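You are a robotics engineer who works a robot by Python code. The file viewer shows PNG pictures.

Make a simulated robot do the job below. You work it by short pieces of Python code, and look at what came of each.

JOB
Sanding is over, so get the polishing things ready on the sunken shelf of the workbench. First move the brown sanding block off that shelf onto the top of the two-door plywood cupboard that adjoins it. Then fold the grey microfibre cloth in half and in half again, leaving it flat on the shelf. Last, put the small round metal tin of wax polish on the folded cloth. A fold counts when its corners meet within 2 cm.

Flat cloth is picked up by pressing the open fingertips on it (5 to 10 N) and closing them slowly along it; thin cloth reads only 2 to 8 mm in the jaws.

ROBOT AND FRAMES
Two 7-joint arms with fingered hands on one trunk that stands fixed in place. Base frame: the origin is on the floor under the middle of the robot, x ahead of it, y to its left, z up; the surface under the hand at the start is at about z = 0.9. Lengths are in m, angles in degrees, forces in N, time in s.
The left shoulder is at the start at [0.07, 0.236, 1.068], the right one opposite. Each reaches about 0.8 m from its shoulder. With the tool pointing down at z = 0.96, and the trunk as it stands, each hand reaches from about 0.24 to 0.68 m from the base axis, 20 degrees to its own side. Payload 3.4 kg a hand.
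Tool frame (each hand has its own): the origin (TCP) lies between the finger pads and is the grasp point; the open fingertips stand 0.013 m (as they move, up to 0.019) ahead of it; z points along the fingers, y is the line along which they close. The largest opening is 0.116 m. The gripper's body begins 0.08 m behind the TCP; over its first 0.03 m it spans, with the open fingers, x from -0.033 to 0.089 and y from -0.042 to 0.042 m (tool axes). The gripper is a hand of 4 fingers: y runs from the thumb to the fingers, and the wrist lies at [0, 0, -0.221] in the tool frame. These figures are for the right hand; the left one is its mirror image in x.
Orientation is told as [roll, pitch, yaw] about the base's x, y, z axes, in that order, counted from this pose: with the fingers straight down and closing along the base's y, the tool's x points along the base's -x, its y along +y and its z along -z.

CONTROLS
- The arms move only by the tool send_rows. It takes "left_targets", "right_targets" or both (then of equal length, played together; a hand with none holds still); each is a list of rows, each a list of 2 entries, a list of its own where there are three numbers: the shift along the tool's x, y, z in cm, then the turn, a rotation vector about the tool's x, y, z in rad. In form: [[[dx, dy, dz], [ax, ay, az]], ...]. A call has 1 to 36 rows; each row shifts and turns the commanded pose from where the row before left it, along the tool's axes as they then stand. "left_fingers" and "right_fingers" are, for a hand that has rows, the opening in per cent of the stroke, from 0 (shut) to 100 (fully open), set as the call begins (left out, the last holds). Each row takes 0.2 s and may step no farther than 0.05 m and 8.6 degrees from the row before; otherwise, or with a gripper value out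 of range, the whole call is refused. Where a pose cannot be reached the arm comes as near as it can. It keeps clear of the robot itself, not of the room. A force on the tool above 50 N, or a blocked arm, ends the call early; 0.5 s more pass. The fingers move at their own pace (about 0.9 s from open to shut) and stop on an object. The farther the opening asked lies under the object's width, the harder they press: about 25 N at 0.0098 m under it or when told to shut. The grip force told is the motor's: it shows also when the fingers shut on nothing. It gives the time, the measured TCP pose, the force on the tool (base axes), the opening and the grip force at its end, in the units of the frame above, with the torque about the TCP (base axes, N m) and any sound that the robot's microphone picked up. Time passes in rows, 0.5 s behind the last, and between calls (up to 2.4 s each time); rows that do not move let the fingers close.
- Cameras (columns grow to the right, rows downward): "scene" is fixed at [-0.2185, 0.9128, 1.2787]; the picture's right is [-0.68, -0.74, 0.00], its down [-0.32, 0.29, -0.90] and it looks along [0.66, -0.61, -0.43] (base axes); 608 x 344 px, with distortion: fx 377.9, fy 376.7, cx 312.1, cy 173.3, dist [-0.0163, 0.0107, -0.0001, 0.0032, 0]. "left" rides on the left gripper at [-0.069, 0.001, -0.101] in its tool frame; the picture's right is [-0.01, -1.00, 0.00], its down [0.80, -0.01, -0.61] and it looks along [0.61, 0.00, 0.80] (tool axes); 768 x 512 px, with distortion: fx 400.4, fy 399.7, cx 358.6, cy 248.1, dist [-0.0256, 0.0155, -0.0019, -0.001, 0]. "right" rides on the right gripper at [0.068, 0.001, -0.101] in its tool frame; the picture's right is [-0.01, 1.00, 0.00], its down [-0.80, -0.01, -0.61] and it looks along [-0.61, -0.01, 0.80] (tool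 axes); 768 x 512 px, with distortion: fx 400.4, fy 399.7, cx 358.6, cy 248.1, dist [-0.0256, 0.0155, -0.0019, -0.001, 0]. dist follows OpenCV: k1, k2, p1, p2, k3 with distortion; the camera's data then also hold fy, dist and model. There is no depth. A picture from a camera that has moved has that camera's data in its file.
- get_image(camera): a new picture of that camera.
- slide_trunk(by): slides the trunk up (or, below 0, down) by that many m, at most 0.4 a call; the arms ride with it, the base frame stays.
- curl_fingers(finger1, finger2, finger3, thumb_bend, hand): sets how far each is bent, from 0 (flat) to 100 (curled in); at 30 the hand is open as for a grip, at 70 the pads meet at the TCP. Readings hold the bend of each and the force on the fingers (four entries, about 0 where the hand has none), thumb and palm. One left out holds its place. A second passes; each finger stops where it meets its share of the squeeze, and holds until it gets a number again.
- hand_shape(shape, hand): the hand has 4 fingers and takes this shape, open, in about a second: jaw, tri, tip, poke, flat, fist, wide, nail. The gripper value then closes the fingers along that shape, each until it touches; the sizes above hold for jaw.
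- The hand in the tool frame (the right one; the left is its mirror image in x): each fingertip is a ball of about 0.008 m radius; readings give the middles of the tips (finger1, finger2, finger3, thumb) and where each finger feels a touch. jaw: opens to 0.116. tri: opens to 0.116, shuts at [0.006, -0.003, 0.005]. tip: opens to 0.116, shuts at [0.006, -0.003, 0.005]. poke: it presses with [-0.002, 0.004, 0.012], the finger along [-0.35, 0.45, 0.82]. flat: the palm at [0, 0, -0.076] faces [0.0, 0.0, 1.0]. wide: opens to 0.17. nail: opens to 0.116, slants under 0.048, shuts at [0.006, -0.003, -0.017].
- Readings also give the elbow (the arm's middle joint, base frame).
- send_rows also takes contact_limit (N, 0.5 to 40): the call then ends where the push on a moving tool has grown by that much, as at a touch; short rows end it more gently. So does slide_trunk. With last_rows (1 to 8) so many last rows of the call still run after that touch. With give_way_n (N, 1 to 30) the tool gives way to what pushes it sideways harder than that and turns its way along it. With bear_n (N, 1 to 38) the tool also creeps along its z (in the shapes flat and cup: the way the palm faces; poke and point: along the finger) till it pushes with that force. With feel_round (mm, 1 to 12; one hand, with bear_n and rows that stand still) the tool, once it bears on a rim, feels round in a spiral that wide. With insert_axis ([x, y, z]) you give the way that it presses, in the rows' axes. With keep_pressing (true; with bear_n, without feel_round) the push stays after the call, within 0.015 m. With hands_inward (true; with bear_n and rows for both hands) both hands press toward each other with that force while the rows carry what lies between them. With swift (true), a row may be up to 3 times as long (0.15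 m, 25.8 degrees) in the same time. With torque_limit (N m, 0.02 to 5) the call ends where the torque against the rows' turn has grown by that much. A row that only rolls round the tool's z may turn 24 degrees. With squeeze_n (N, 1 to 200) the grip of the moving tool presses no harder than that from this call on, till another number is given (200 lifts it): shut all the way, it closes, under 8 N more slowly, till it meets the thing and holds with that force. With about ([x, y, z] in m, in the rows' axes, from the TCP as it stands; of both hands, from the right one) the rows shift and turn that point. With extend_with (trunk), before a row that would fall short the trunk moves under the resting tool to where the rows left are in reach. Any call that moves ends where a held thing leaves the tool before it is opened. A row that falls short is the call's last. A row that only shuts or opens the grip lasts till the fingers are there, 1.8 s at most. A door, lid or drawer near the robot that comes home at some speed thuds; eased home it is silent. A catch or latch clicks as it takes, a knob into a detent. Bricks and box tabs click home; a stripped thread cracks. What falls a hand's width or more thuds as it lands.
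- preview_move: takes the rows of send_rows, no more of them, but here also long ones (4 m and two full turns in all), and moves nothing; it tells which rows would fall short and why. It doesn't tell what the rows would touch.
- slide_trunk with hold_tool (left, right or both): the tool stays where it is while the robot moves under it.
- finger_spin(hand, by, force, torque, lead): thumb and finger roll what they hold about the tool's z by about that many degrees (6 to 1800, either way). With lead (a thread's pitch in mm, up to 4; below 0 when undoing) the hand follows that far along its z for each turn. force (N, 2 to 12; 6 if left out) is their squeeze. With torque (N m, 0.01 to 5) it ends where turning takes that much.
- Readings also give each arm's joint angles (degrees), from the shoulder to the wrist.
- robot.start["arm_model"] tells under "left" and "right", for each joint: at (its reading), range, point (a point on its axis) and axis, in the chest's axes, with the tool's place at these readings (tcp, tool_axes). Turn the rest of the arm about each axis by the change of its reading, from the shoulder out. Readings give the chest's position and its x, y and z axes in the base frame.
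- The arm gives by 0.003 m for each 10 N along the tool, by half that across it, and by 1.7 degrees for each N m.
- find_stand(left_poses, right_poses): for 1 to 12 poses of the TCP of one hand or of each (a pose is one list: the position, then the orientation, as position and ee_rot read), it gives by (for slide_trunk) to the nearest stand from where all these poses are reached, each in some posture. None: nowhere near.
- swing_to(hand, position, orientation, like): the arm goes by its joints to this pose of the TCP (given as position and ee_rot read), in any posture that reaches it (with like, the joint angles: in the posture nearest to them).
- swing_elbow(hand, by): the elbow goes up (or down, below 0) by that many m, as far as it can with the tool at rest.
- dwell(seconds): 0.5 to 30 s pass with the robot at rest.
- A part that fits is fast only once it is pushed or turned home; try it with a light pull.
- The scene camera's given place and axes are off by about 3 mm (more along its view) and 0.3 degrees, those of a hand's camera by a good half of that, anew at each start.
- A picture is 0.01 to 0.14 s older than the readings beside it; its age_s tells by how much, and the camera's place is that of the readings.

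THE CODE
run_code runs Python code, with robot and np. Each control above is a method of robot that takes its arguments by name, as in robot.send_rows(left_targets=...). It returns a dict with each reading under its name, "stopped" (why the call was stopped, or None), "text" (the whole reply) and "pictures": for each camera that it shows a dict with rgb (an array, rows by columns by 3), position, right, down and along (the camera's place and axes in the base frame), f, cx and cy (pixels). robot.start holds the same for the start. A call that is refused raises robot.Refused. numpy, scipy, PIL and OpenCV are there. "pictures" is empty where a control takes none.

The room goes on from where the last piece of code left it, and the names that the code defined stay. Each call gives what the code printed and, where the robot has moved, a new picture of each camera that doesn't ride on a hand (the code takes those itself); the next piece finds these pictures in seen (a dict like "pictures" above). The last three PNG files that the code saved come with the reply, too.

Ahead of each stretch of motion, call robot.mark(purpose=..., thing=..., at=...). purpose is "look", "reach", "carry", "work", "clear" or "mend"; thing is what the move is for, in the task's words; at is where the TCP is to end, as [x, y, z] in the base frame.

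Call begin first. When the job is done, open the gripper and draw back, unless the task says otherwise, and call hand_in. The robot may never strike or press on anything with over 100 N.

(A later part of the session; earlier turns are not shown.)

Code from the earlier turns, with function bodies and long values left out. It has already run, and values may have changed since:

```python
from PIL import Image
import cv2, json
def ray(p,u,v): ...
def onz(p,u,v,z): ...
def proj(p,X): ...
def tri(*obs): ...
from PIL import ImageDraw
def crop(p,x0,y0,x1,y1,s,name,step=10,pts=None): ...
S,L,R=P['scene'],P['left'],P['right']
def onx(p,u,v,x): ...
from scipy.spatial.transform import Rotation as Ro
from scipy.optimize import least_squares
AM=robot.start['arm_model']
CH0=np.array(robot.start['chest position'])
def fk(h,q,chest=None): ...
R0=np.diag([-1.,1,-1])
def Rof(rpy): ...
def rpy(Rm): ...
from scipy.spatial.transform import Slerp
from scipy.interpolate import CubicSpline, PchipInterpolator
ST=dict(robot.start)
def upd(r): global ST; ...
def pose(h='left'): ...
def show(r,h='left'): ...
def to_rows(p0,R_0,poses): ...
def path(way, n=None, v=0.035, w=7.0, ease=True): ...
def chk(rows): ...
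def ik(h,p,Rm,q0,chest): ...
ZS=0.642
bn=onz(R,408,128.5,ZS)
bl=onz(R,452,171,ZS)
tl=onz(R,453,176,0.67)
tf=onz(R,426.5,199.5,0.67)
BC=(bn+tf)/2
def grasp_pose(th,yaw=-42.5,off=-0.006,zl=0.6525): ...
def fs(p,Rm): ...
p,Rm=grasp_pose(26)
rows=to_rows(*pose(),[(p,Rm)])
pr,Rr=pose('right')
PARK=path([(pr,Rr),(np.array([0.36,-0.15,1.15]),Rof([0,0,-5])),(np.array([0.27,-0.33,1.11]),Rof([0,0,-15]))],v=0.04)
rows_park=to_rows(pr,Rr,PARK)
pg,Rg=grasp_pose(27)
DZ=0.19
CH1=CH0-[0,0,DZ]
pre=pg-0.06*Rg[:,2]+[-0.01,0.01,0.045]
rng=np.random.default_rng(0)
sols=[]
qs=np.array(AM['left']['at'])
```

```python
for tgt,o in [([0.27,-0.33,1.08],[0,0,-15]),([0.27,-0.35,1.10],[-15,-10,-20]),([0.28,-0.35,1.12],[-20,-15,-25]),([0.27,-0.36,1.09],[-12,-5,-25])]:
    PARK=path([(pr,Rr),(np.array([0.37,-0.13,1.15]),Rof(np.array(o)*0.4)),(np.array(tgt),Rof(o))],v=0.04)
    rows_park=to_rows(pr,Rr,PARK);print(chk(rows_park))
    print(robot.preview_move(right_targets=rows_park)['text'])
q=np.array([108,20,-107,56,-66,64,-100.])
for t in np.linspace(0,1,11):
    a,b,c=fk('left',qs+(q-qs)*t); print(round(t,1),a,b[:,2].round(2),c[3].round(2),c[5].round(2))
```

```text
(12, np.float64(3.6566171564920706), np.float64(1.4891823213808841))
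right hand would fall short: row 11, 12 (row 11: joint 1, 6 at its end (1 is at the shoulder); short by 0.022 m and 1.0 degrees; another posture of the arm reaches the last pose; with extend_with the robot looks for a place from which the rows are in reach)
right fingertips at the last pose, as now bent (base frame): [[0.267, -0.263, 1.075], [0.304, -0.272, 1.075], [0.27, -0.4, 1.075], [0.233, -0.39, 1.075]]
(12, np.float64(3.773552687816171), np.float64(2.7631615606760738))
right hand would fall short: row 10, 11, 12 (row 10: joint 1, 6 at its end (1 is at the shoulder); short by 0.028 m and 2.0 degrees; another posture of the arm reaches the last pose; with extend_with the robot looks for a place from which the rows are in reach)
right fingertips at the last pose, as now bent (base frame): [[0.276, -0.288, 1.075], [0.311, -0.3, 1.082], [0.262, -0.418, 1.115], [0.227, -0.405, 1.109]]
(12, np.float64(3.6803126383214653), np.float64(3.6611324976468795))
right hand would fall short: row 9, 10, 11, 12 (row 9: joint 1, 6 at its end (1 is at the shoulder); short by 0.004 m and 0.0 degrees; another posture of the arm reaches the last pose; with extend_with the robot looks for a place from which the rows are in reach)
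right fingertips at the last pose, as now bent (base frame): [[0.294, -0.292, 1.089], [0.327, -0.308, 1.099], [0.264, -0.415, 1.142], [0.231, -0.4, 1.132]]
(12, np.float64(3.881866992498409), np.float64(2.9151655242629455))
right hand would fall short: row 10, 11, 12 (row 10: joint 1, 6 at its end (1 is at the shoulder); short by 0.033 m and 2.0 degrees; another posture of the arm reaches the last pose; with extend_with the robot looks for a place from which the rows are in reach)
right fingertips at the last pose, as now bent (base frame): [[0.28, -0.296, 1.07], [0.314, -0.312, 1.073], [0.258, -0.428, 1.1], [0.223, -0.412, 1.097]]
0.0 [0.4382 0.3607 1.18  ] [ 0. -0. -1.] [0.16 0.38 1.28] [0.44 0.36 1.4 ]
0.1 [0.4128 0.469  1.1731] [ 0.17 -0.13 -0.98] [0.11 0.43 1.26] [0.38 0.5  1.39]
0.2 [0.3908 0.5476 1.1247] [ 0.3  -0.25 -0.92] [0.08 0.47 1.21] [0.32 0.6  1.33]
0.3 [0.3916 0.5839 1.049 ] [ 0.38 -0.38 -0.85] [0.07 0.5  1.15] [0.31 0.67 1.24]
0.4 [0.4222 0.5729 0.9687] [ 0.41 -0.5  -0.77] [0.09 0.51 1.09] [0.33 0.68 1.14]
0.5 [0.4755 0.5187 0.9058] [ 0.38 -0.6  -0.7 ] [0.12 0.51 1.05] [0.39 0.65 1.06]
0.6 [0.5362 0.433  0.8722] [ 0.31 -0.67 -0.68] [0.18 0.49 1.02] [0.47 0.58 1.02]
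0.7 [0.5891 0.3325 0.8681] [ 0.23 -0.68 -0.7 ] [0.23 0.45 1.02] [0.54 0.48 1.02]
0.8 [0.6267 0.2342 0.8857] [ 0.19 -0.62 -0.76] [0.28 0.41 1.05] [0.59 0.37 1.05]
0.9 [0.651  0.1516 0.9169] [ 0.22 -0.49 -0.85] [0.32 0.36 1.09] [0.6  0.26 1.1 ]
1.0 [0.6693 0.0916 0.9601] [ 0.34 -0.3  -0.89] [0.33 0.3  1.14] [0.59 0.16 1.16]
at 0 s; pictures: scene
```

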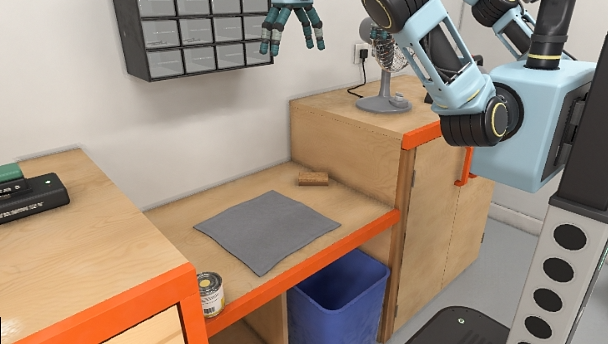

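```python
for tgt,o in [([0.31,-0.28,1.13],[0,0,0]),([0.31,-0.30,1.12],[0,0,0]),([0.30,-0.28,1.12],[0,8,0]),([0.29,-0.29,1.12],[0,12,0]),([0.30,-0.27,1.11],[5,8,0])]:
    PARK=path([(pr,Rr),(np.array([0.38,-0.13,1.155]),Rof(np.array(o)*0.4)),(np.array(tgt),Rof(o))],v=0.04)
    rows_park=to_rows(pr,Rr,PARK);print(chk(rows_park))
    print(robot.preview_move(right_targets=rows_park)['text'])
```

```text
(9, np.float64(3.8470633293541754), np.float64(0.029445355975282424))
every row is in reach
right fingertips at the last pose, as now bent (base frame): [[0.289, -0.215, 1.125], [0.327, -0.215, 1.125], [0.328, -0.347, 1.125], [0.29, -0.347, 1.125]]
(10, np.float64(3.7110183669316004), np.float64(0.027670703806000906))
every row is in reach
right fingertips at the last pose, as now bent (base frame): [[0.29, -0.235, 1.115], [0.328, -0.235, 1.115], [0.328, -0.367, 1.115], [0.29, -0.367, 1.115]]
(10, np.float64(3.583160715176029), np.float64(1.0070022247647832))
every row is in reach
right fingertips at the last pose, as now bent (base frame): [[0.279, -0.215, 1.118], [0.317, -0.215, 1.112], [0.317, -0.347, 1.112], [0.279, -0.347, 1.118]]
(10, np.float64(3.753470583064199), np.float64(1.4640246834222455))
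right hand would fall short: row 10 (row 10: joint 1, 6 at its end (1 is at the shoulder); short by 0.021 m and 1.0 degrees; another posture of the arm reaches the last pose; with extend_with the robot looks for a place from which the rows are in reach)
right fingertips at the last pose, as now bent (base frame): [[0.269, -0.225, 1.119], [0.306, -0.225, 1.111], [0.306, -0.357, 1.111], [0.269, -0.357, 1.119]]
(9, np.float64(3.890829481389098), np.float64(1.33513364418005))
every row is in reach
right fingertips at the last pose, as now bent (base frame): [[0.28, -0.205, 1.113], [0.317, -0.205, 1.108], [0.316, -0.337, 1.097], [0.278, -0.337, 1.102]]
at 0 s; pictures: scene
```

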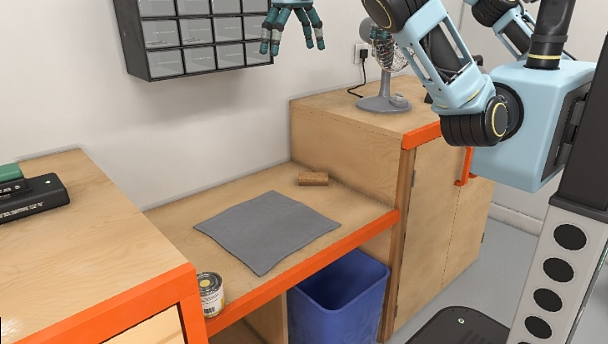

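```python
PARK=path([(pr,Rr),(np.array([0.38,-0.12,1.16]),Rof([0,0,0])),(np.array([0.31,-0.30,1.13]),Rof([0,0,0]))],v=0.04)
rows_park=to_rows(pr,Rr,PARK)
t=robot.preview_move(right_targets=rows_park)['text'];print(t)
assert t.startswith('every')
robot.mark(purpose='clear',thing='top of the cupboard, where the sanding block goes',at=[0.31,-0.30,1.13])
show(robot.send_rows(right_targets=rows_park),'right')
robot.mark(purpose='reach',thing='brown sanding block',at=[float(x) for x in pg])
try:
    show(robot.swing_to(hand='left',position=[float(x) for x in pre+[0,0,DZ]],orientation=[float(x) for x in rpy(Rg)],like=[108,20,-107,56,-66,64,-100]))
except robot.Refused as e: print('refused',e)
def snap(c='left',name=None):
    r=robot.get_image(camera=c);p=r['pictures'][c]
    if name: Image.fromarray(p['rgb']).save(name)
    return p
L1=snap('left','l.png'); R1=snap('right','r.png')
```

```text
right hand would fall short: row 10 (row 10: joint 1, 6 at its end (1 is at the shoulder); short by 0.008 m and 0.0 degrees; another posture of the arm reaches the last pose; with extend_with the robot looks for a place from which the rows are in reach)
right fingertips at the last pose, as now bent (base frame): [[0.29, -0.235, 1.125], [0.328, -0.235, 1.125], [0.328, -0.367, 1.125], [0.29, -0.367, 1.125]]
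Traceback (most recent call last):
  File "code10", line 5, in <module>
    assert t.startswith('every')
           ~~~~~~~~~~~~^^^^^^^^^
AssertionError
at 0 s; pictures: scene
```

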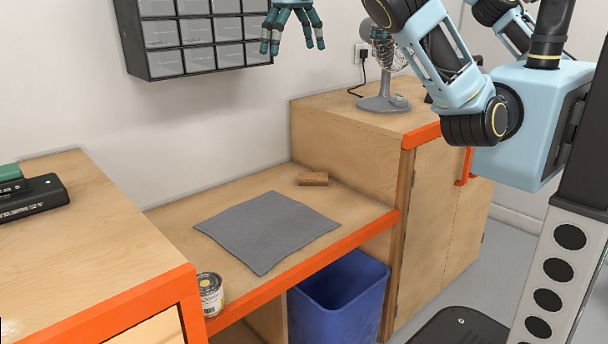

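```python
PARK=path([(pr,Rr),(np.array([0.38,-0.13,1.155]),Rof([0,0,0])),(np.array([0.315,-0.29,1.125]),Rof([0,0,0]))],v=0.04)
rows_park=to_rows(pr,Rr,PARK)
t=robot.preview_move(right_targets=rows_park)['text'];print(t)
def snap(c='left',name=None):
    r=robot.get_image(camera=c);p=r['pictures'][c]
    if name: Image.fromarray(p['rgb']).save(name)
    return p
assert t.startswith('every')
robot.mark(purpose='clear',thing='top of the cupboard, where the sanding block goes',at=[0.315,-0.29,1.125])
show(robot.send_rows(right_targets=rows_park),'right')
robot.mark(purpose='reach',thing='brown sanding block',at=[float(x) for x in pg])
try:
    show(robot.swing_to(hand='left',position=[float(x) for x in pre+[0,0,DZ]],orientation=[float(x) for x in rpy(Rg)],like=[108,20,-107,56,-66,64,-100]))
except robot.Refused as e: print('refused',e)
L1=snap('left','l.png'); R1=snap('right','r.png')
```

```text
every row is in reach
right fingertips at the last pose, as now bent (base frame): [[0.295, -0.225, 1.12], [0.333, -0.225, 1.12], [0.333, -0.357, 1.12], [0.295, -0.357, 1.12]]
stopped: None t 3.5
   position [0.3137, -0.2919, 1.1257]
   ee_rot [-0.1, 0.1, -0.1]
   contact_force [0.0, -0.3, 0.0]
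   gripper_width 0.1158
   grasp_force 0.1
   finger forces [0.1, 0.0, 0.0, 0.0, 0.1, 0.0]
   joint angles [166.4, 65.1, -121.6, 111.6, -47.4, 115.6, 137.7]
   elbow [0.1172, -0.4746, 1.1976]
   chest [0.0009, -0.001, 1.068]
  > right joints allow a turn about the tool's z of: [30.0, -310.0]
stopped: None t 7.8
   position [0.6672, 0.0901, 0.9548]
   ee_rot [0.0, -27.0, -42.3]
   contact_force [0.2, -0.3, 0.2]
   gripper_width 0.1157
   grasp_force 0.1
   finger forces [0.0, 0.0, 0.0, 0.0, 0.0, 0.0]
   joint angles [106.9, 21.0, -105.0, 57.5, -68.2, 64.3, -98.5]
   elbow [0.3247, 0.3096, 1.1396]
   chest [0.0023, -0.0014, 1.0671]
at 8 s; pictures: scene, l.png, r.png
```

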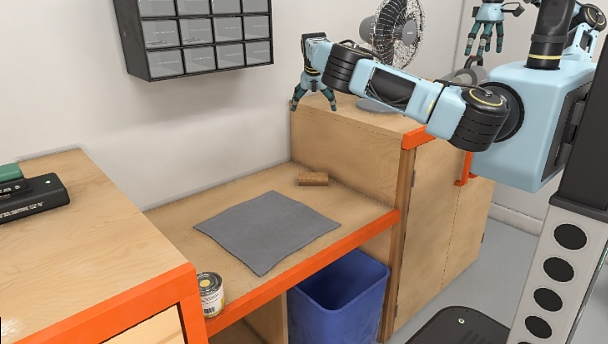

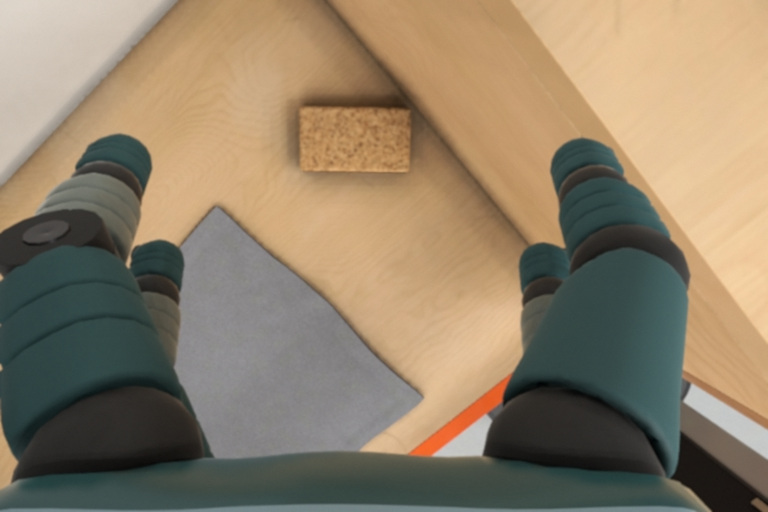

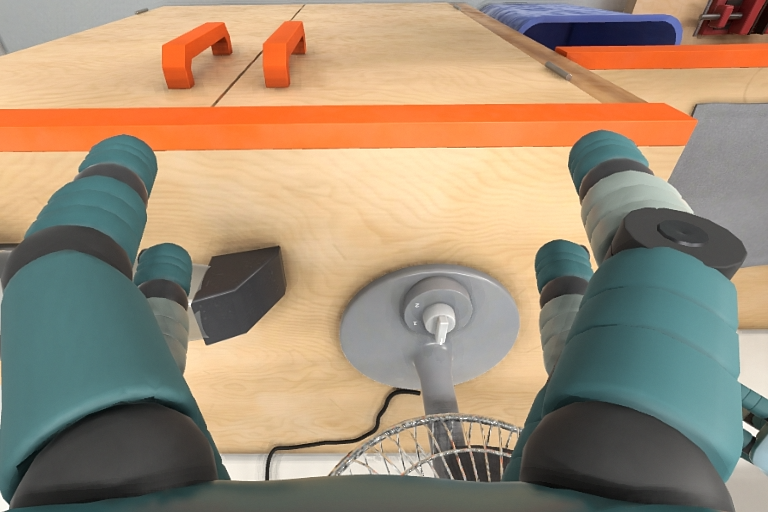

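```python
crop(L1,280,85,435,190,7,'a.png')
print('front edge',onz(R1,300,121,0.9),onz(R1,697,120,0.9),onz(R1,300,149,0.9))
print('cup top edge',onz(L1,512,2,0.9),onz(L1,560,70,0.9),onz(L1,765,372,0.9))
print('wall foot',onz(L1,330,2,ZS),onz(L1,440,135,ZS),onz(L1,525,238,ZS))
print('cloth',onz(L1,217,205,0.645),onz(L1,424,398,0.645))
print([onz(L1,*uv,0.67) for uv in [(300,108),(410,109),(409.5,172),(300,170.5)]])
```

```text
front edge [ 0.3603 -0.3424  0.9   ] [ 0.3614 -0.0142  0.9   ] [ 0.3846 -0.3447  0.9   ]
cup top edge [ 0.6899 -0.0111  0.9   ] [ 0.6566 -0.01    0.9   ] [ 0.4828 -0.0022  0.9   ]
wall foot [ 0.824  -0.0126  0.642 ] [ 0.6536 -0.0118  0.642 ] [ 0.5073 -0.0116  0.642 ]
cloth [0.7571 0.2125 0.645 ] [0.4364 0.1939 0.645 ]
[array([0.7648, 0.0787, 0.67  ]), array([0.6934, 0.0003, 0.67  ]), array([0.6483, 0.0396, 0.67  ]), array([0.7216, 0.1194, 0.67  ])]
at 8 s; pictures: a.png
```

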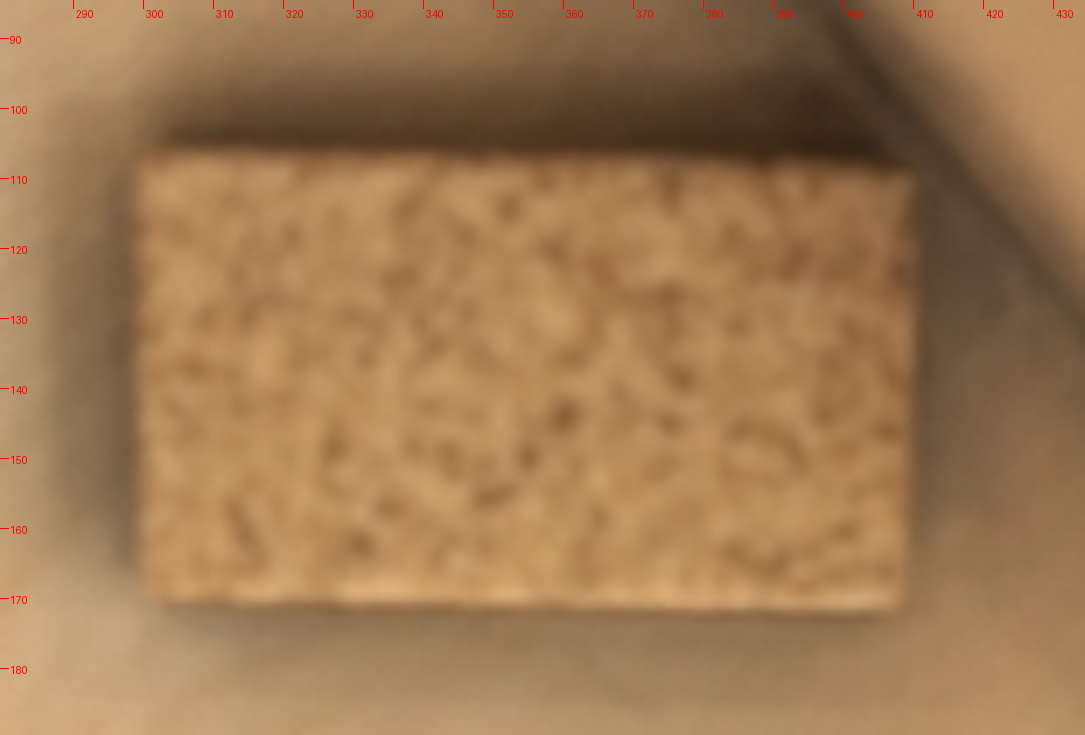

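```python
show(robot.slide_trunk(by=-DZ))
print(ST['right_position'])
L2=snap('left','l.png')
crop(L2,220,40,500,240,4,'a.png',20)
```

```text
stopped: None t 10.8
   position [0.668, 0.0907, 0.7649]
   ee_rot [-0.1, -27.0, -42.2]
   contact_force [0.1, -0.3, 0.4]
   gripper_width 0.1157
   grasp_force 0.0
   finger forces [0.0, 0.0, 0.0, 0.0, 0.0, 0.0]
   joint angles [106.7, 21.0, -104.6, 57.3, -68.5, 64.6, -98.5]
   elbow [0.3244, 0.3074, 0.9488]
   chest [0.0028, -0.0004, 0.8769]
[0.3127, -0.2924, 0.9346]
at 11 s; pictures: scene, l.png, a.png
```

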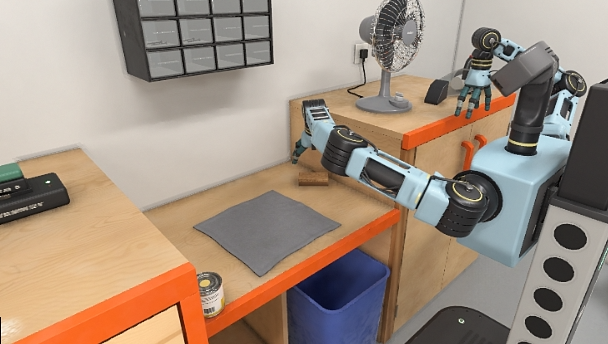

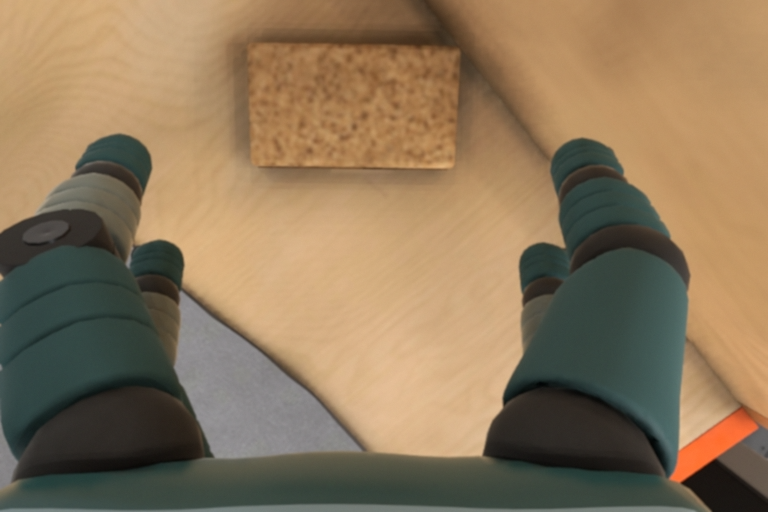

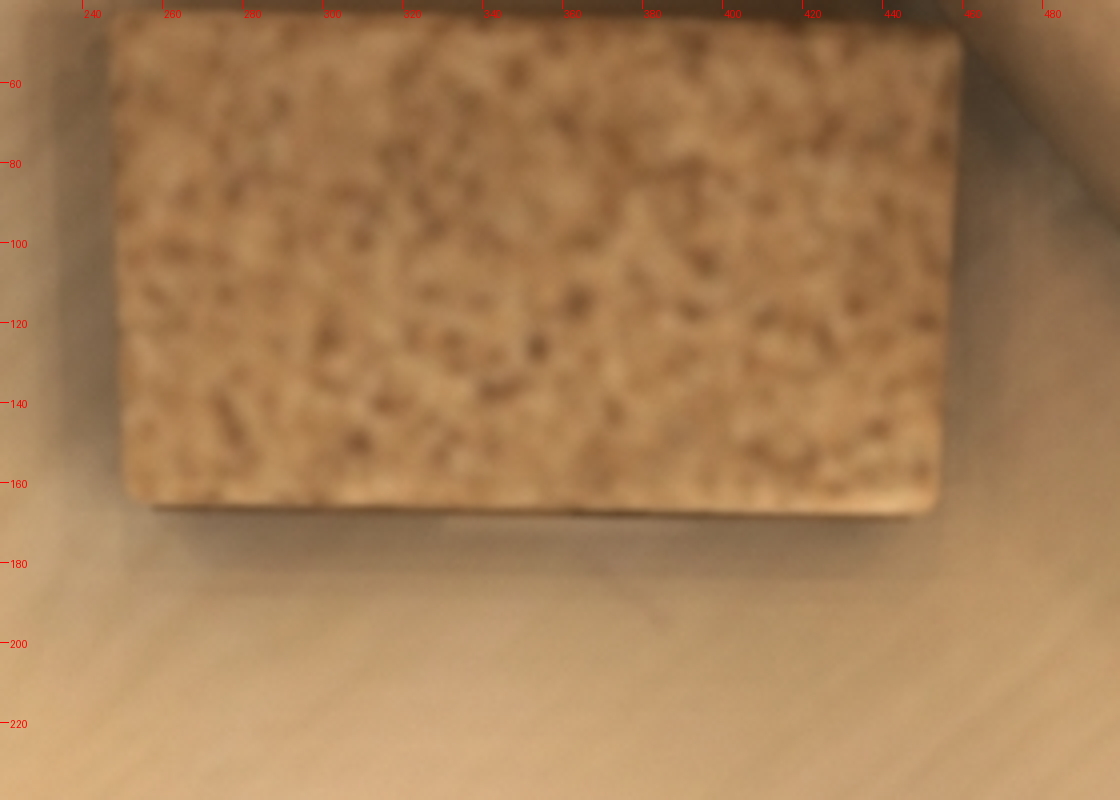

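```python
print('dots',tri((L1,360,144),(L2,364,115),(R,418,164.5)),tri((L1,355,150),(L2,354,126),(R,422.5,164)),tri((L1,331,162),(L2,309,149.5)))
for z in [0.668,0.670,0.672]:
    c=np.array([onz(L2,*uv,z) for uv in [(246.7,42),(460,46.5),(454,168),(251,165)]])
    print(z,c.mean(0),[np.linalg.norm(c[i]-c[i-1]).round(4) for i in range(4)],np.degrees(np.arctan2(*(c[0]-c[1]+c[3]-c[2])[[1,0]])))
print('wall foot',onz(L2,425,3,ZS),onz(L2,540,146,ZS))
p,Rm=pose(); tips=np.array(ST['left_fingertips'])@Rm.T+p
uv=proj(L2,tips);print(ST['left_fingertips'],uv)
im=Image.fromarray(L2['rgb']).resize((1536,1024),Image.BICUBIC);d=ImageDraw.Draw(im)
for T in tips:
    dirs=rng.normal(size=(600,3));dirs/=np.linalg.norm(dirs,axis=1)[:,None]
    q=proj(L2,T+0.008*dirs)*2+0.5;h=cv2.convexHull(q.astype(np.float32))[:,0]
    d.line([tuple(x) for x in h]+[tuple(h[0])],fill='red')
im.save('a.png')
```

```text
dots (array([0.7014, 0.0561, 0.6594]), [0.0015, 0.0011, 0.0004]) (array([0.7007, 0.0638, 0.6589]), [0.0015, 0.0009, 0.0006]) (array([0.709 , 0.0909, 0.6468]), [0.0007, 0.0007])
0.668 [0.7072 0.0574 0.668 ] [np.float64(0.0611), np.float64(0.1083), np.float64(0.0608), np.float64(0.1083)] 47.315184724685615
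0.67 [0.707  0.0576 0.67  ] [np.float64(0.0606), np.float64(0.1073), np.float64(0.0602), np.float64(0.1073)] 47.315184724685594
0.672 [0.7067 0.0578 0.672 ] [np.float64(0.06), np.float64(0.1063), np.float64(0.0597), np.float64(0.1063)] 47.3151847246856
wall foot [ 0.7252 -0.0125  0.642 ] [ 0.62   -0.0135  0.642 ]
[[-0.0196, 0.0657, 0.0062], [0.019, 0.0659, 0.0049], [0.0192, -0.0657, 0.0057], [-0.0188, -0.0661, 0.0053]] [[126.9429 159.7794]
 [163.0845 265.7818]
 [544.3519 267.3632]
 [584.2907 167.6598]]
at 11 s; pictures: a.png
```

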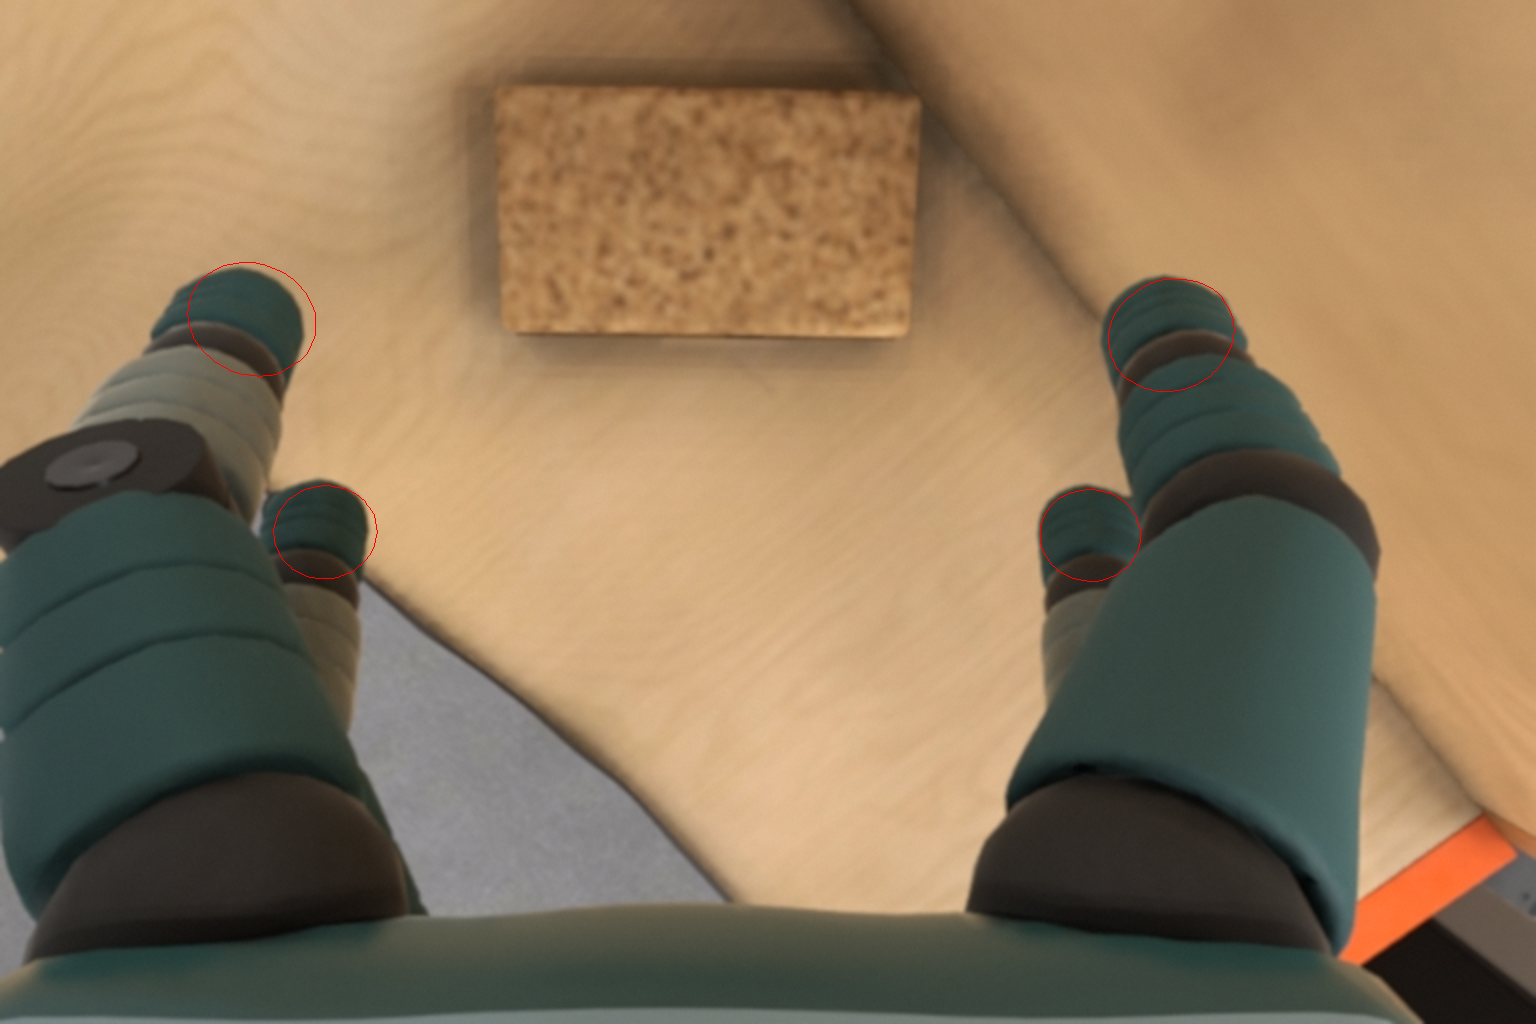

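```python
BC=np.array([0.7064,0.0569,0.656])
pg,Rg=grasp_pose(25,yaw=-42.6,off=-0.006,zl=0.650)
p,Rm=pose()
ap=Rg[:,2]*0.5+np.array([0,0,-0.5]);ap/=-ap[2]
p1=pg-0.028*ap
w=path([(p,Rm),(pg-0.055*ap,Rg),(p1,Rg)],v=0.022)
w2=[(pg-s*ap,Rg) for s in [0.023,0.018,0.013,0.009,0.006,0.004,0.002,0,-0.002,-0.004]]
print(robot.preview_move(left_targets=to_rows(p,Rm,w+w2))['text'])
robot.mark(purpose='reach',thing='brown sanding block',at=[float(x) for x in pg])
show(robot.send_rows(left_targets=to_rows(p,Rm,w)))
L3=snap('left','l.png')
```

```text
every row is in reach
left fingertips at the last pose, as now bent (base frame): [[0.761, 0.096, 0.661], [0.735, 0.119, 0.645], [0.646, 0.022, 0.645], [0.671, -0.001, 0.661]]
stopped: None t 12.2
   position [0.6954, 0.0653, 0.69]
   ee_rot [0.1, -25.0, -43.2]
   contact_force [0.0, -0.1, 0.2]
   gripper_width 0.1157
   grasp_force 0.0
   finger forces [0.1, 0.0, 0.0, 0.1, 0.0, 0.0]
   joint angles [96.5, 8.5, -104.4, 38.0, -68.7, 62.6, -106.5]
   elbow [0.3437, 0.2488, 0.9009]
   chest [0.0029, -0.0006, 0.8769]
  > left joints allow a turn about the tool's z of: [60.0, -290.0]
at 12 s; pictures: scene, l.png
```

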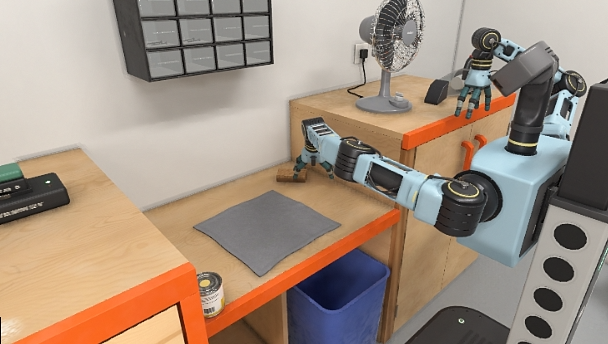

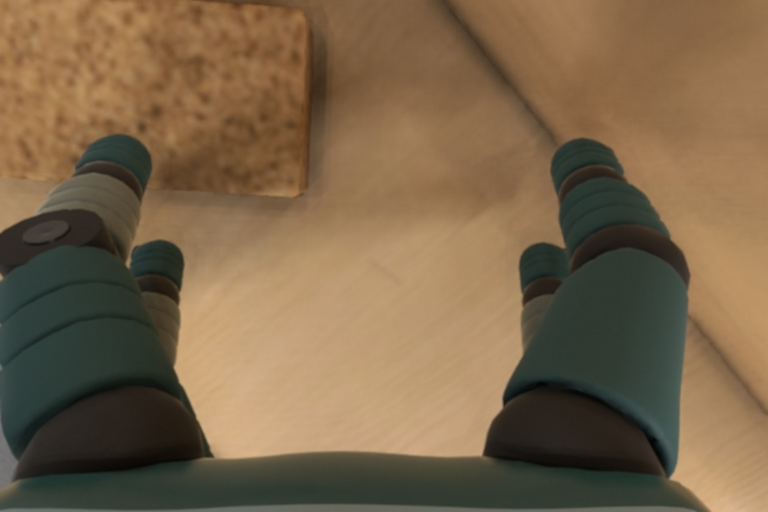

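```python
S3=snap('scene'); L3=snap('left','l.png')
crop(S3,255,110,365,200,10,'a.png',10)
print([onz(L3,*uv,0.668) for uv in [(308,10),(305,197),(10,178),(130,-3)]])
print([onz(S3,*uv,ZS) for uv in [(276,181.5),(305.5,182.5)]])
print(ST['text'])
```

```text
[array([0.7566, 0.0323, 0.668 ]), array([0.7142, 0.0744, 0.668 ]), array([0.7884, 0.1461, 0.668 ]), array([0.7975, 0.0715, 0.668 ])]
[array([0.8006, 0.1597, 0.642 ]), array([0.7198, 0.084 , 0.642 ])]
t: 12.2
left_position: [0.6954, 0.0653, 0.69]
left_ee_rot: [0.1, -25.0, -43.2]
left_contact_force: [0.0, -0.1, 0.2]
left_moment: [0.04, -0.01, 0.02]
left_gripper_width: 0.1157
left_grasp_force: 0.0
left_shape: jaw
left_bend: [30.0, 30.0, 30.0, 30.0]
left_finger forces: [0.1, 0.0, 0.0, 0.1, 0.0, 0.0]
left_fingertips: [[-0.0196, 0.0657, 0.0062], [0.019, 0.0659, 0.0049], [0.0192, -0.0657, 0.0057], [-0.0188, -0.0661, 0.0053]]
left_joint angles: [96.5, 8.5, -104.4, 38.0, -68.7, 62.6, -106.5]
left_elbow: [0.3437, 0.2488, 0.9009]
right_position: [0.3128, -0.2926, 0.9341]
right_ee_rot: [0.0, 0.1, -0.1]
right_contact_force: [-0.3, -0.8, -0.6]
right_moment: [-0.04, 0.04, 0.01]
right_gripper_width: 0.1158
right_grasp_force: 0.1
right_shape: jaw
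right_bend: [30.0, 30.0, 30.0, 30.0]
right_finger forces: [0.0, 0.0, 0.0, 0.1, 0.1, 0.0]
right_fingertips: [[0.0191, 0.0653, 0.0045], [-0.0188, 0.0654, 0.0058], [-0.0187, -0.0659, 0.0055], [0.0193, -0.0662, 0.0056]]
right_joint angles: [167.6, 64.9, -122.8, 111.7, -47.0, 115.5, 137.5]
right_elbow: [0.1159, -0.4759, 1.0085]
left joints allow a turn about the tool's z of: [60.0, -290.0]
trunk travel left (down, up): [-0.385, 0.555]
chest position: [0.0029, -0.0006, 0.8769]
chest axes: [[1.0, 0.0, -0.0028], [0.0, 1.0, 0.001], [0.0028, -0.001, 1.0]]
at 12 s; pictures: l.png, a.png
```

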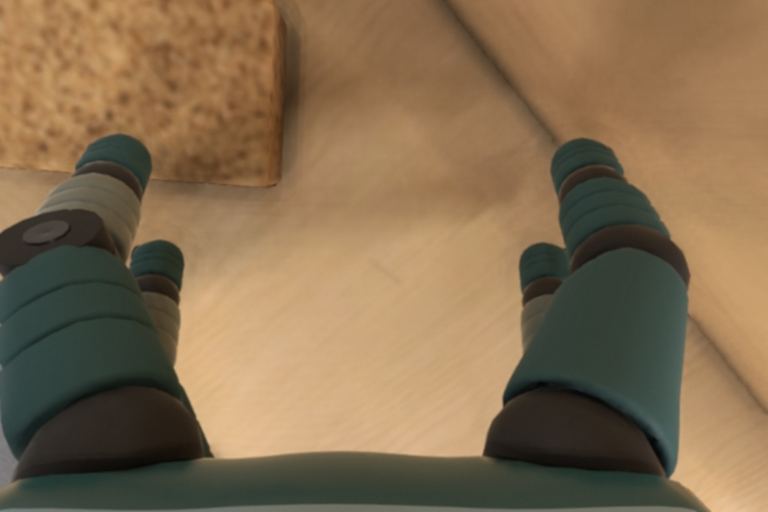

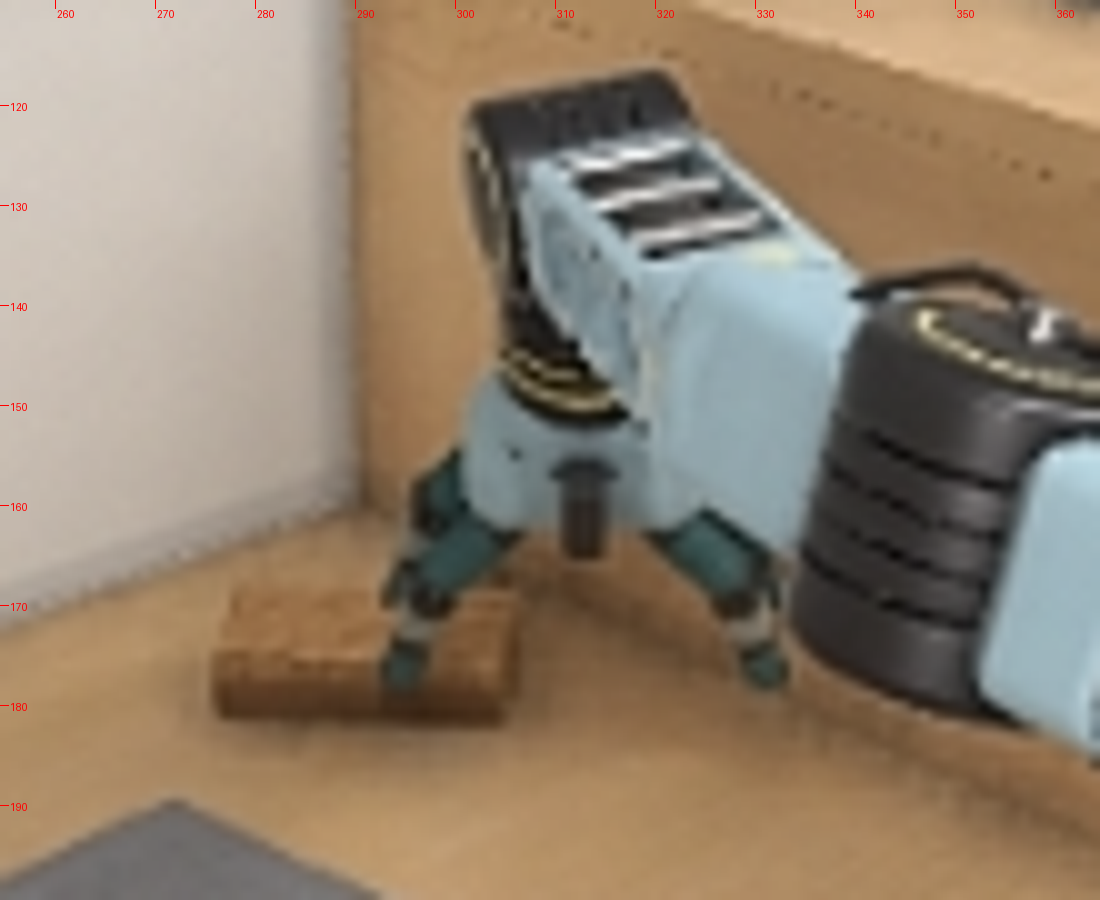

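```python
def box(c,yaw,l=0.110,w=0.062,z0=0.640,z1=0.668):
    a=np.array([np.cos(np.radians(yaw)),np.sin(np.radians(yaw)),0]);b=np.array([a[1],-a[0],0])
    return np.array([[c[0],c[1],z]+i*l/2*a+j*w/2*b for z in (z0,z1) for i,j in [(-1,-1),(1,-1),(1,1),(-1,1)]])
def drawbox(p,B,region,s,name):
    x0,y0,x1,y1=region
    im=Image.fromarray(p['rgb']).crop(region).resize(((x1-x0)*s,(y1-y0)*s),Image.BICUBIC);d=ImageDraw.Draw(im)
    q=(proj(p,B)-[x0,y0]+0.5)*s
    for i in range(4):
        for a,b in [(i,(i+1)%4),(4+i,4+(i+1)%4),(i,i+4)]: d.line([tuple(q[a]),tuple(q[b])],fill='lime')
    im.save(name)
c0=onz(L3,273,187,0.666);c1=onz(L3,5,168,0.666);c2=onz(L3,273,10,0.666)
print(c0,c1,c2,np.degrees(np.arctan2(*(c1-c0)[[1,0]])),np.degrees(np.arctan2(*(c2-c0)[[1,0]])))
yb=np.degrees(np.arctan2(*(c1-c0)[[1,0]]))
a=np.array([np.cos(np.radians(yb)),np.sin(np.radians(yb)),0]);b=np.array([a[1],-a[0],0])
BC=c0+0.055*a+0.031*b;print(BC)
drawbox(L3,box(BC,yb),(0,0,400,260),3,'a.png');drawbox(S3,box(BC,yb),(260,150,330,200),12,'b.png')
SH=np.array([0.0704,0.2345,0.877])
for mis in [0,8,14]:
  for th in [45,50,55,60,65]:
    p,Rm=grasp_pose(th,yaw=yb-90+mis,off=0.019*np.cos(np.radians(th))-0.003,zl=0.655); wr=p-0.2214*Rm[:,2]
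    print(mis,th,p,wr,np.linalg.norm(wr-SH).round(3))
```

```text
[0.7244 0.0807 0.666 ] [0.7928 0.1459 0.666 ] [0.7649 0.0404 0.666 ] 43.65396451533899 -44.857383873098996
[0.7856 0.0962 0.666 ]
0 45 [0.7904 0.0912 0.672 ] [0.6823 0.2045 0.8285] 0.615
0 50 [0.7893 0.0923 0.6728] [0.6722 0.215  0.8151] 0.605
0 55 [0.7882 0.0934 0.6734] [0.663  0.2247 0.8004] 0.598
0 60 [0.7871 0.0946 0.674 ] [0.6547 0.2333 0.7847] 0.592
0 65 [0.7859 0.0958 0.6743] [0.6474 0.241  0.7679] 0.587
8 45 [0.791  0.0919 0.672 ] [0.6682 0.189  0.8285] 0.602
8 50 [0.7898 0.0929 0.6728] [0.6568 0.1981 0.8151] 0.591
8 55 [0.7886 0.0938 0.6734] [0.6463 0.2063 0.8004] 0.582
8 60 [0.7873 0.0948 0.674 ] [0.6369 0.2138 0.7847] 0.574
8 65 [0.786  0.0959 0.6743] [0.6286 0.2204 0.7679] 0.569
14 45 [0.7914 0.0925 0.672 ] [0.6592 0.1763 0.8285] 0.594
14 50 [0.7901 0.0933 0.6728] [0.6469 0.1841 0.8151] 0.582
14 55 [0.7888 0.0942 0.6734] [0.6356 0.1912 0.8004] 0.572
14 60 [0.7874 0.095  0.674 ] [0.6254 0.1976 0.7847] 0.564
14 65 [0.786  0.0959 0.6743] [0.6165 0.2033 0.7679] 0.558
at 12 s; pictures: a.png, b.png
```

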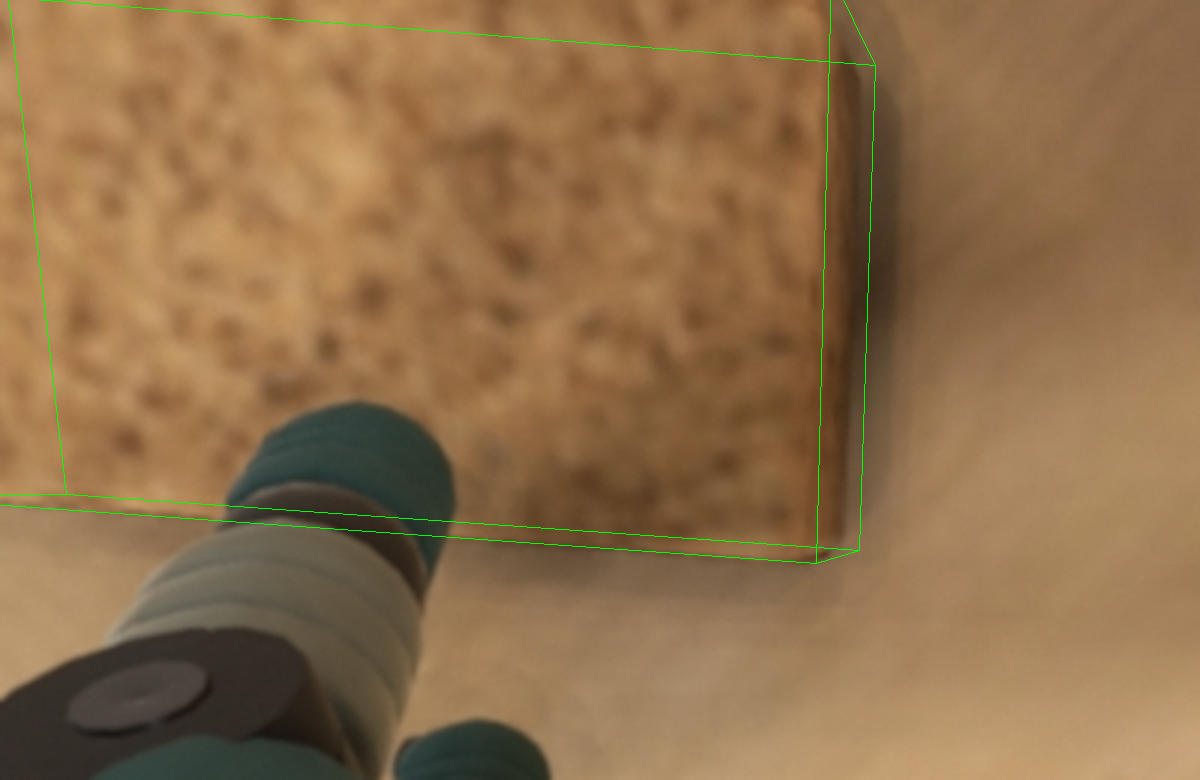

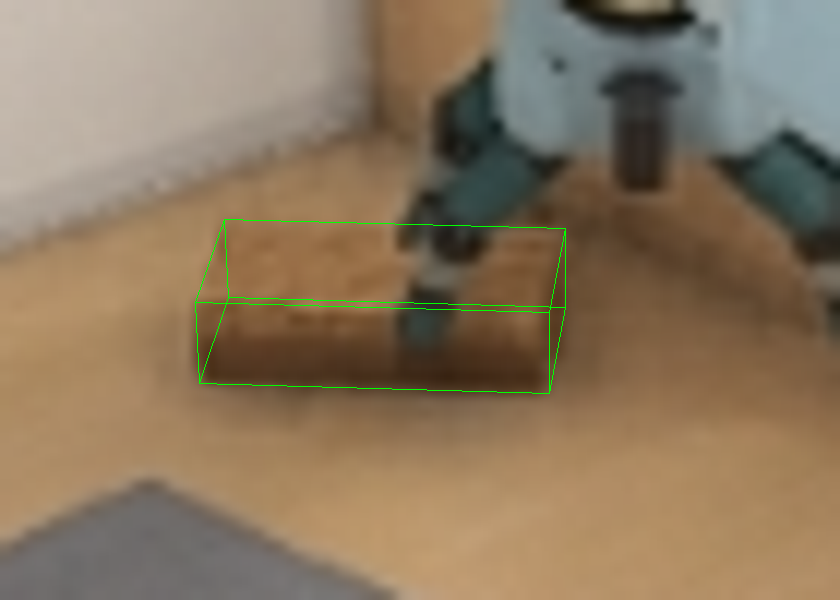

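```python
def Rtilt(az,th,e=0):
    az,th,e=np.radians([az,th,e])
    z=np.array([np.sin(th)*np.cos(az),np.sin(th)*np.sin(az),-np.cos(th)])
    psi=az-np.arcsin(np.tan(e)/np.tan(th)) if th>0 else az
    y=np.array([-np.sin(psi)*np.cos(e),np.cos(psi)*np.cos(e),np.sin(e)])
    return np.array([np.cross(y,z),y,z]).T
def fingers(p,Rm,w):
    yt=w/2+0.008; zt=0.005+0.006*np.sin(np.pi*min(w/0.116,1)); yk=0.028+(yt-0.008)*0.42
    out=[]
    for sx in(-1,1):
        for sy in(-1,1):
            for t in np.linspace(0,1,8): out.append([*(p+Rm@[sx*0.019,sy*(yt+(yk-yt)*t),zt-0.044*t]),0.009+0.003*t])
    return np.array(out)
def boxd(F,c,yaw,l=0.11,w=0.062,z0=0.641,z1=0.669):
    Q=Ro.from_euler('z',yaw,degrees=True).as_matrix()
    d=np.abs((F[:,:3]-[c[0],c[1],(z0+z1)/2])@Q)-[l/2,w/2,(z1-z0)/2]
    return (np.linalg.norm(np.maximum(d,0),axis=1)+np.minimum(d.max(1),0)-F[:,3])
Rg=Rtilt(13,57,-4);print(rpy(Rg),Rg[:,1])
low=np.array([BC[0],BC[1]-0.002,0.6555])
pg=low-Rg@[0.019,0,0.010];print(pg,Rg[:,0])
wr=pg-0.2214*Rg[:,2];print(wr,np.linalg.norm(wr-SH))
for w_ in [0.116,0.1,0.09,0.08,0.07]:
    F=fingers(pg,Rg,w_);print(w_,boxd(F,BC,yb).reshape(4,8).min(1),(F[:,2]-F[:,3]).min())
p,Rm=pose()
pre=pg+[-0.012,-0.002,0.036]
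mid=Slerp([0,1],Ro.from_matrix([Rm,Rg]))([0.15,0.55]).as_matrix()
w=path([(p,Rm),(np.array([0.703,0.072,0.706]),mid[0]),(np.array([0.738,0.088,0.718]),mid[1]),(pre,Rg)],v=0.025,w=7)
for a_,b_ in w:
    F=fingers(a_,b_,0.116);wr=a_-0.2214*b_[:,2];print(a_,boxd(F,BC,yb).min().round(3),(F[:,1]-F[:,3]).min().round(3),wr,np.linalg.norm(wr-SH).round(3))
print(chk(to_rows(p,Rm,w)))
print(robot.preview_move(left_targets=to_rows(p,Rm,w+path([(pre,Rg),(pg,Rg)],v=0.01)))['text'])
```

```text
[ -7.2986 -56.6955  21.7126] [-0.2683  0.9608 -0.0698]
[0.7871 0.0962 0.6768] [-0.5101 -0.2031 -0.8358]
[0.6062 0.0544 0.7974] 0.5708276680252068
0.116 [0.0309 0.0169 0.     0.0188] 0.6446192679079629
0.1 [ 0.0268  0.0106 -0.0034  0.0107] 0.6438051917273931
0.09 [ 0.0239  0.0077 -0.0056  0.0057] 0.6434105510180832
0.08 [ 0.0208  0.0061 -0.0073  0.0008] 0.6431701340118647
0.07 [ 0.0176  0.0059 -0.0099 -0.0039] 0.6431268933519861
[0.698  0.0679 0.6974] 0.024 -0.004 [0.6195 0.1298 0.895 ] 0.559
[0.7018 0.0711 0.7047] 0.033 -0.003 [0.6112 0.1298 0.8981] 0.551
[0.7073 0.0748 0.7091] 0.039 -0.001 [0.6034 0.1285 0.897 ] 0.544
[0.715  0.079  0.7129] 0.043 0.002 [0.5971 0.126  0.8944] 0.538
[0.7242 0.0832 0.716 ] 0.046 0.006 [0.5926 0.1215 0.8899] 0.534
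[0.7336 0.0868 0.7178] 0.047 0.009 [0.5894 0.1146 0.8835] 0.533
[0.7422 0.089  0.718 ] 0.04 0.012 [0.587  0.1051 0.8751] 0.533
[0.7503 0.0909 0.7178] 0.032 0.015 [0.586  0.0943 0.8662] 0.534
[0.7579 0.0924 0.7172] 0.026 0.017 [0.5867 0.0831 0.8572] 0.538
[0.7647 0.0935 0.7161] 0.023 0.018 [0.5886 0.0718 0.8485] 0.544
[0.7705 0.094  0.7145] 0.024 0.018 [0.5913 0.0614 0.8404] 0.55
[0.7751 0.0942 0.7128] 0.027 0.019 [0.5942 0.0524 0.8334] 0.556
(12, np.float64(1.0522100003361774), np.float64(6.693778422975357))
every row is in reach
left fingertips at the last pose, as now bent (base frame): [[0.783, 0.165, 0.685], [0.764, 0.157, 0.654], [0.8, 0.031, 0.663], [0.819, 0.038, 0.694]]
at 12 s; pictures: scene
```

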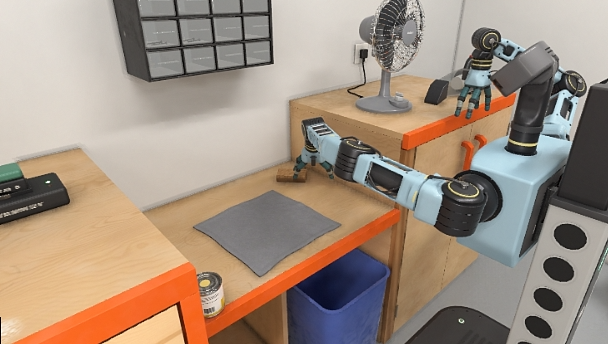

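```python
pg=pg-0.007*Rg[:,1]+[0,0,0.0005]
pre=pg+[-0.012,0.0,0.036]
w=path([(p,Rm),(np.array([0.703,0.072,0.706]),mid[0]),(np.array([0.738,0.086,0.718]),mid[1]),(pre,Rg)],v=0.025,w=7.5)
wr=pg-0.2214*Rg[:,2];print(pg,wr,np.linalg.norm(wr-SH),chk(to_rows(p,Rm,w)))
robot.mark(purpose='mend',thing='brown sanding block',at=[float(x) for x in pg])
show(robot.send_rows(left_targets=to_rows(p,Rm,w)))
L4=snap('left');S4=snap('scene')
drawbox(L4,box(BC,yb),(0,0,768,512),2,'a.png');drawbox(S4,box(BC,yb),(250,120,370,210),9,'b.png')
```

```text
[0.789  0.0894 0.6778] [0.6081 0.0477 0.7984] 0.5746058673236905 (11, np.float64(1.126790058202997), np.float64(7.326162885313996))
stopped: None t 15.1
   position [0.7763, 0.0905, 0.7133]
   ee_rot [-7.1, -56.5, 21.6]
   contact_force [-0.2, -0.3, 0.4]
   gripper_width 0.1157
   grasp_force 0.1
   finger forces [0.1, 0.0, 0.0, 0.1, 0.0, 0.0]
   joint angles [98.8, -1.0, -124.5, 43.1, -117.1, 48.0, -3.8]
   elbow [0.3428, 0.2113, 0.9054]
   chest [0.002, -0.0014, 0.8785]
  > left joints allow a turn about the tool's z of: [170.0, -190.0]
at 15 s; pictures: scene, a.png, b.png
```

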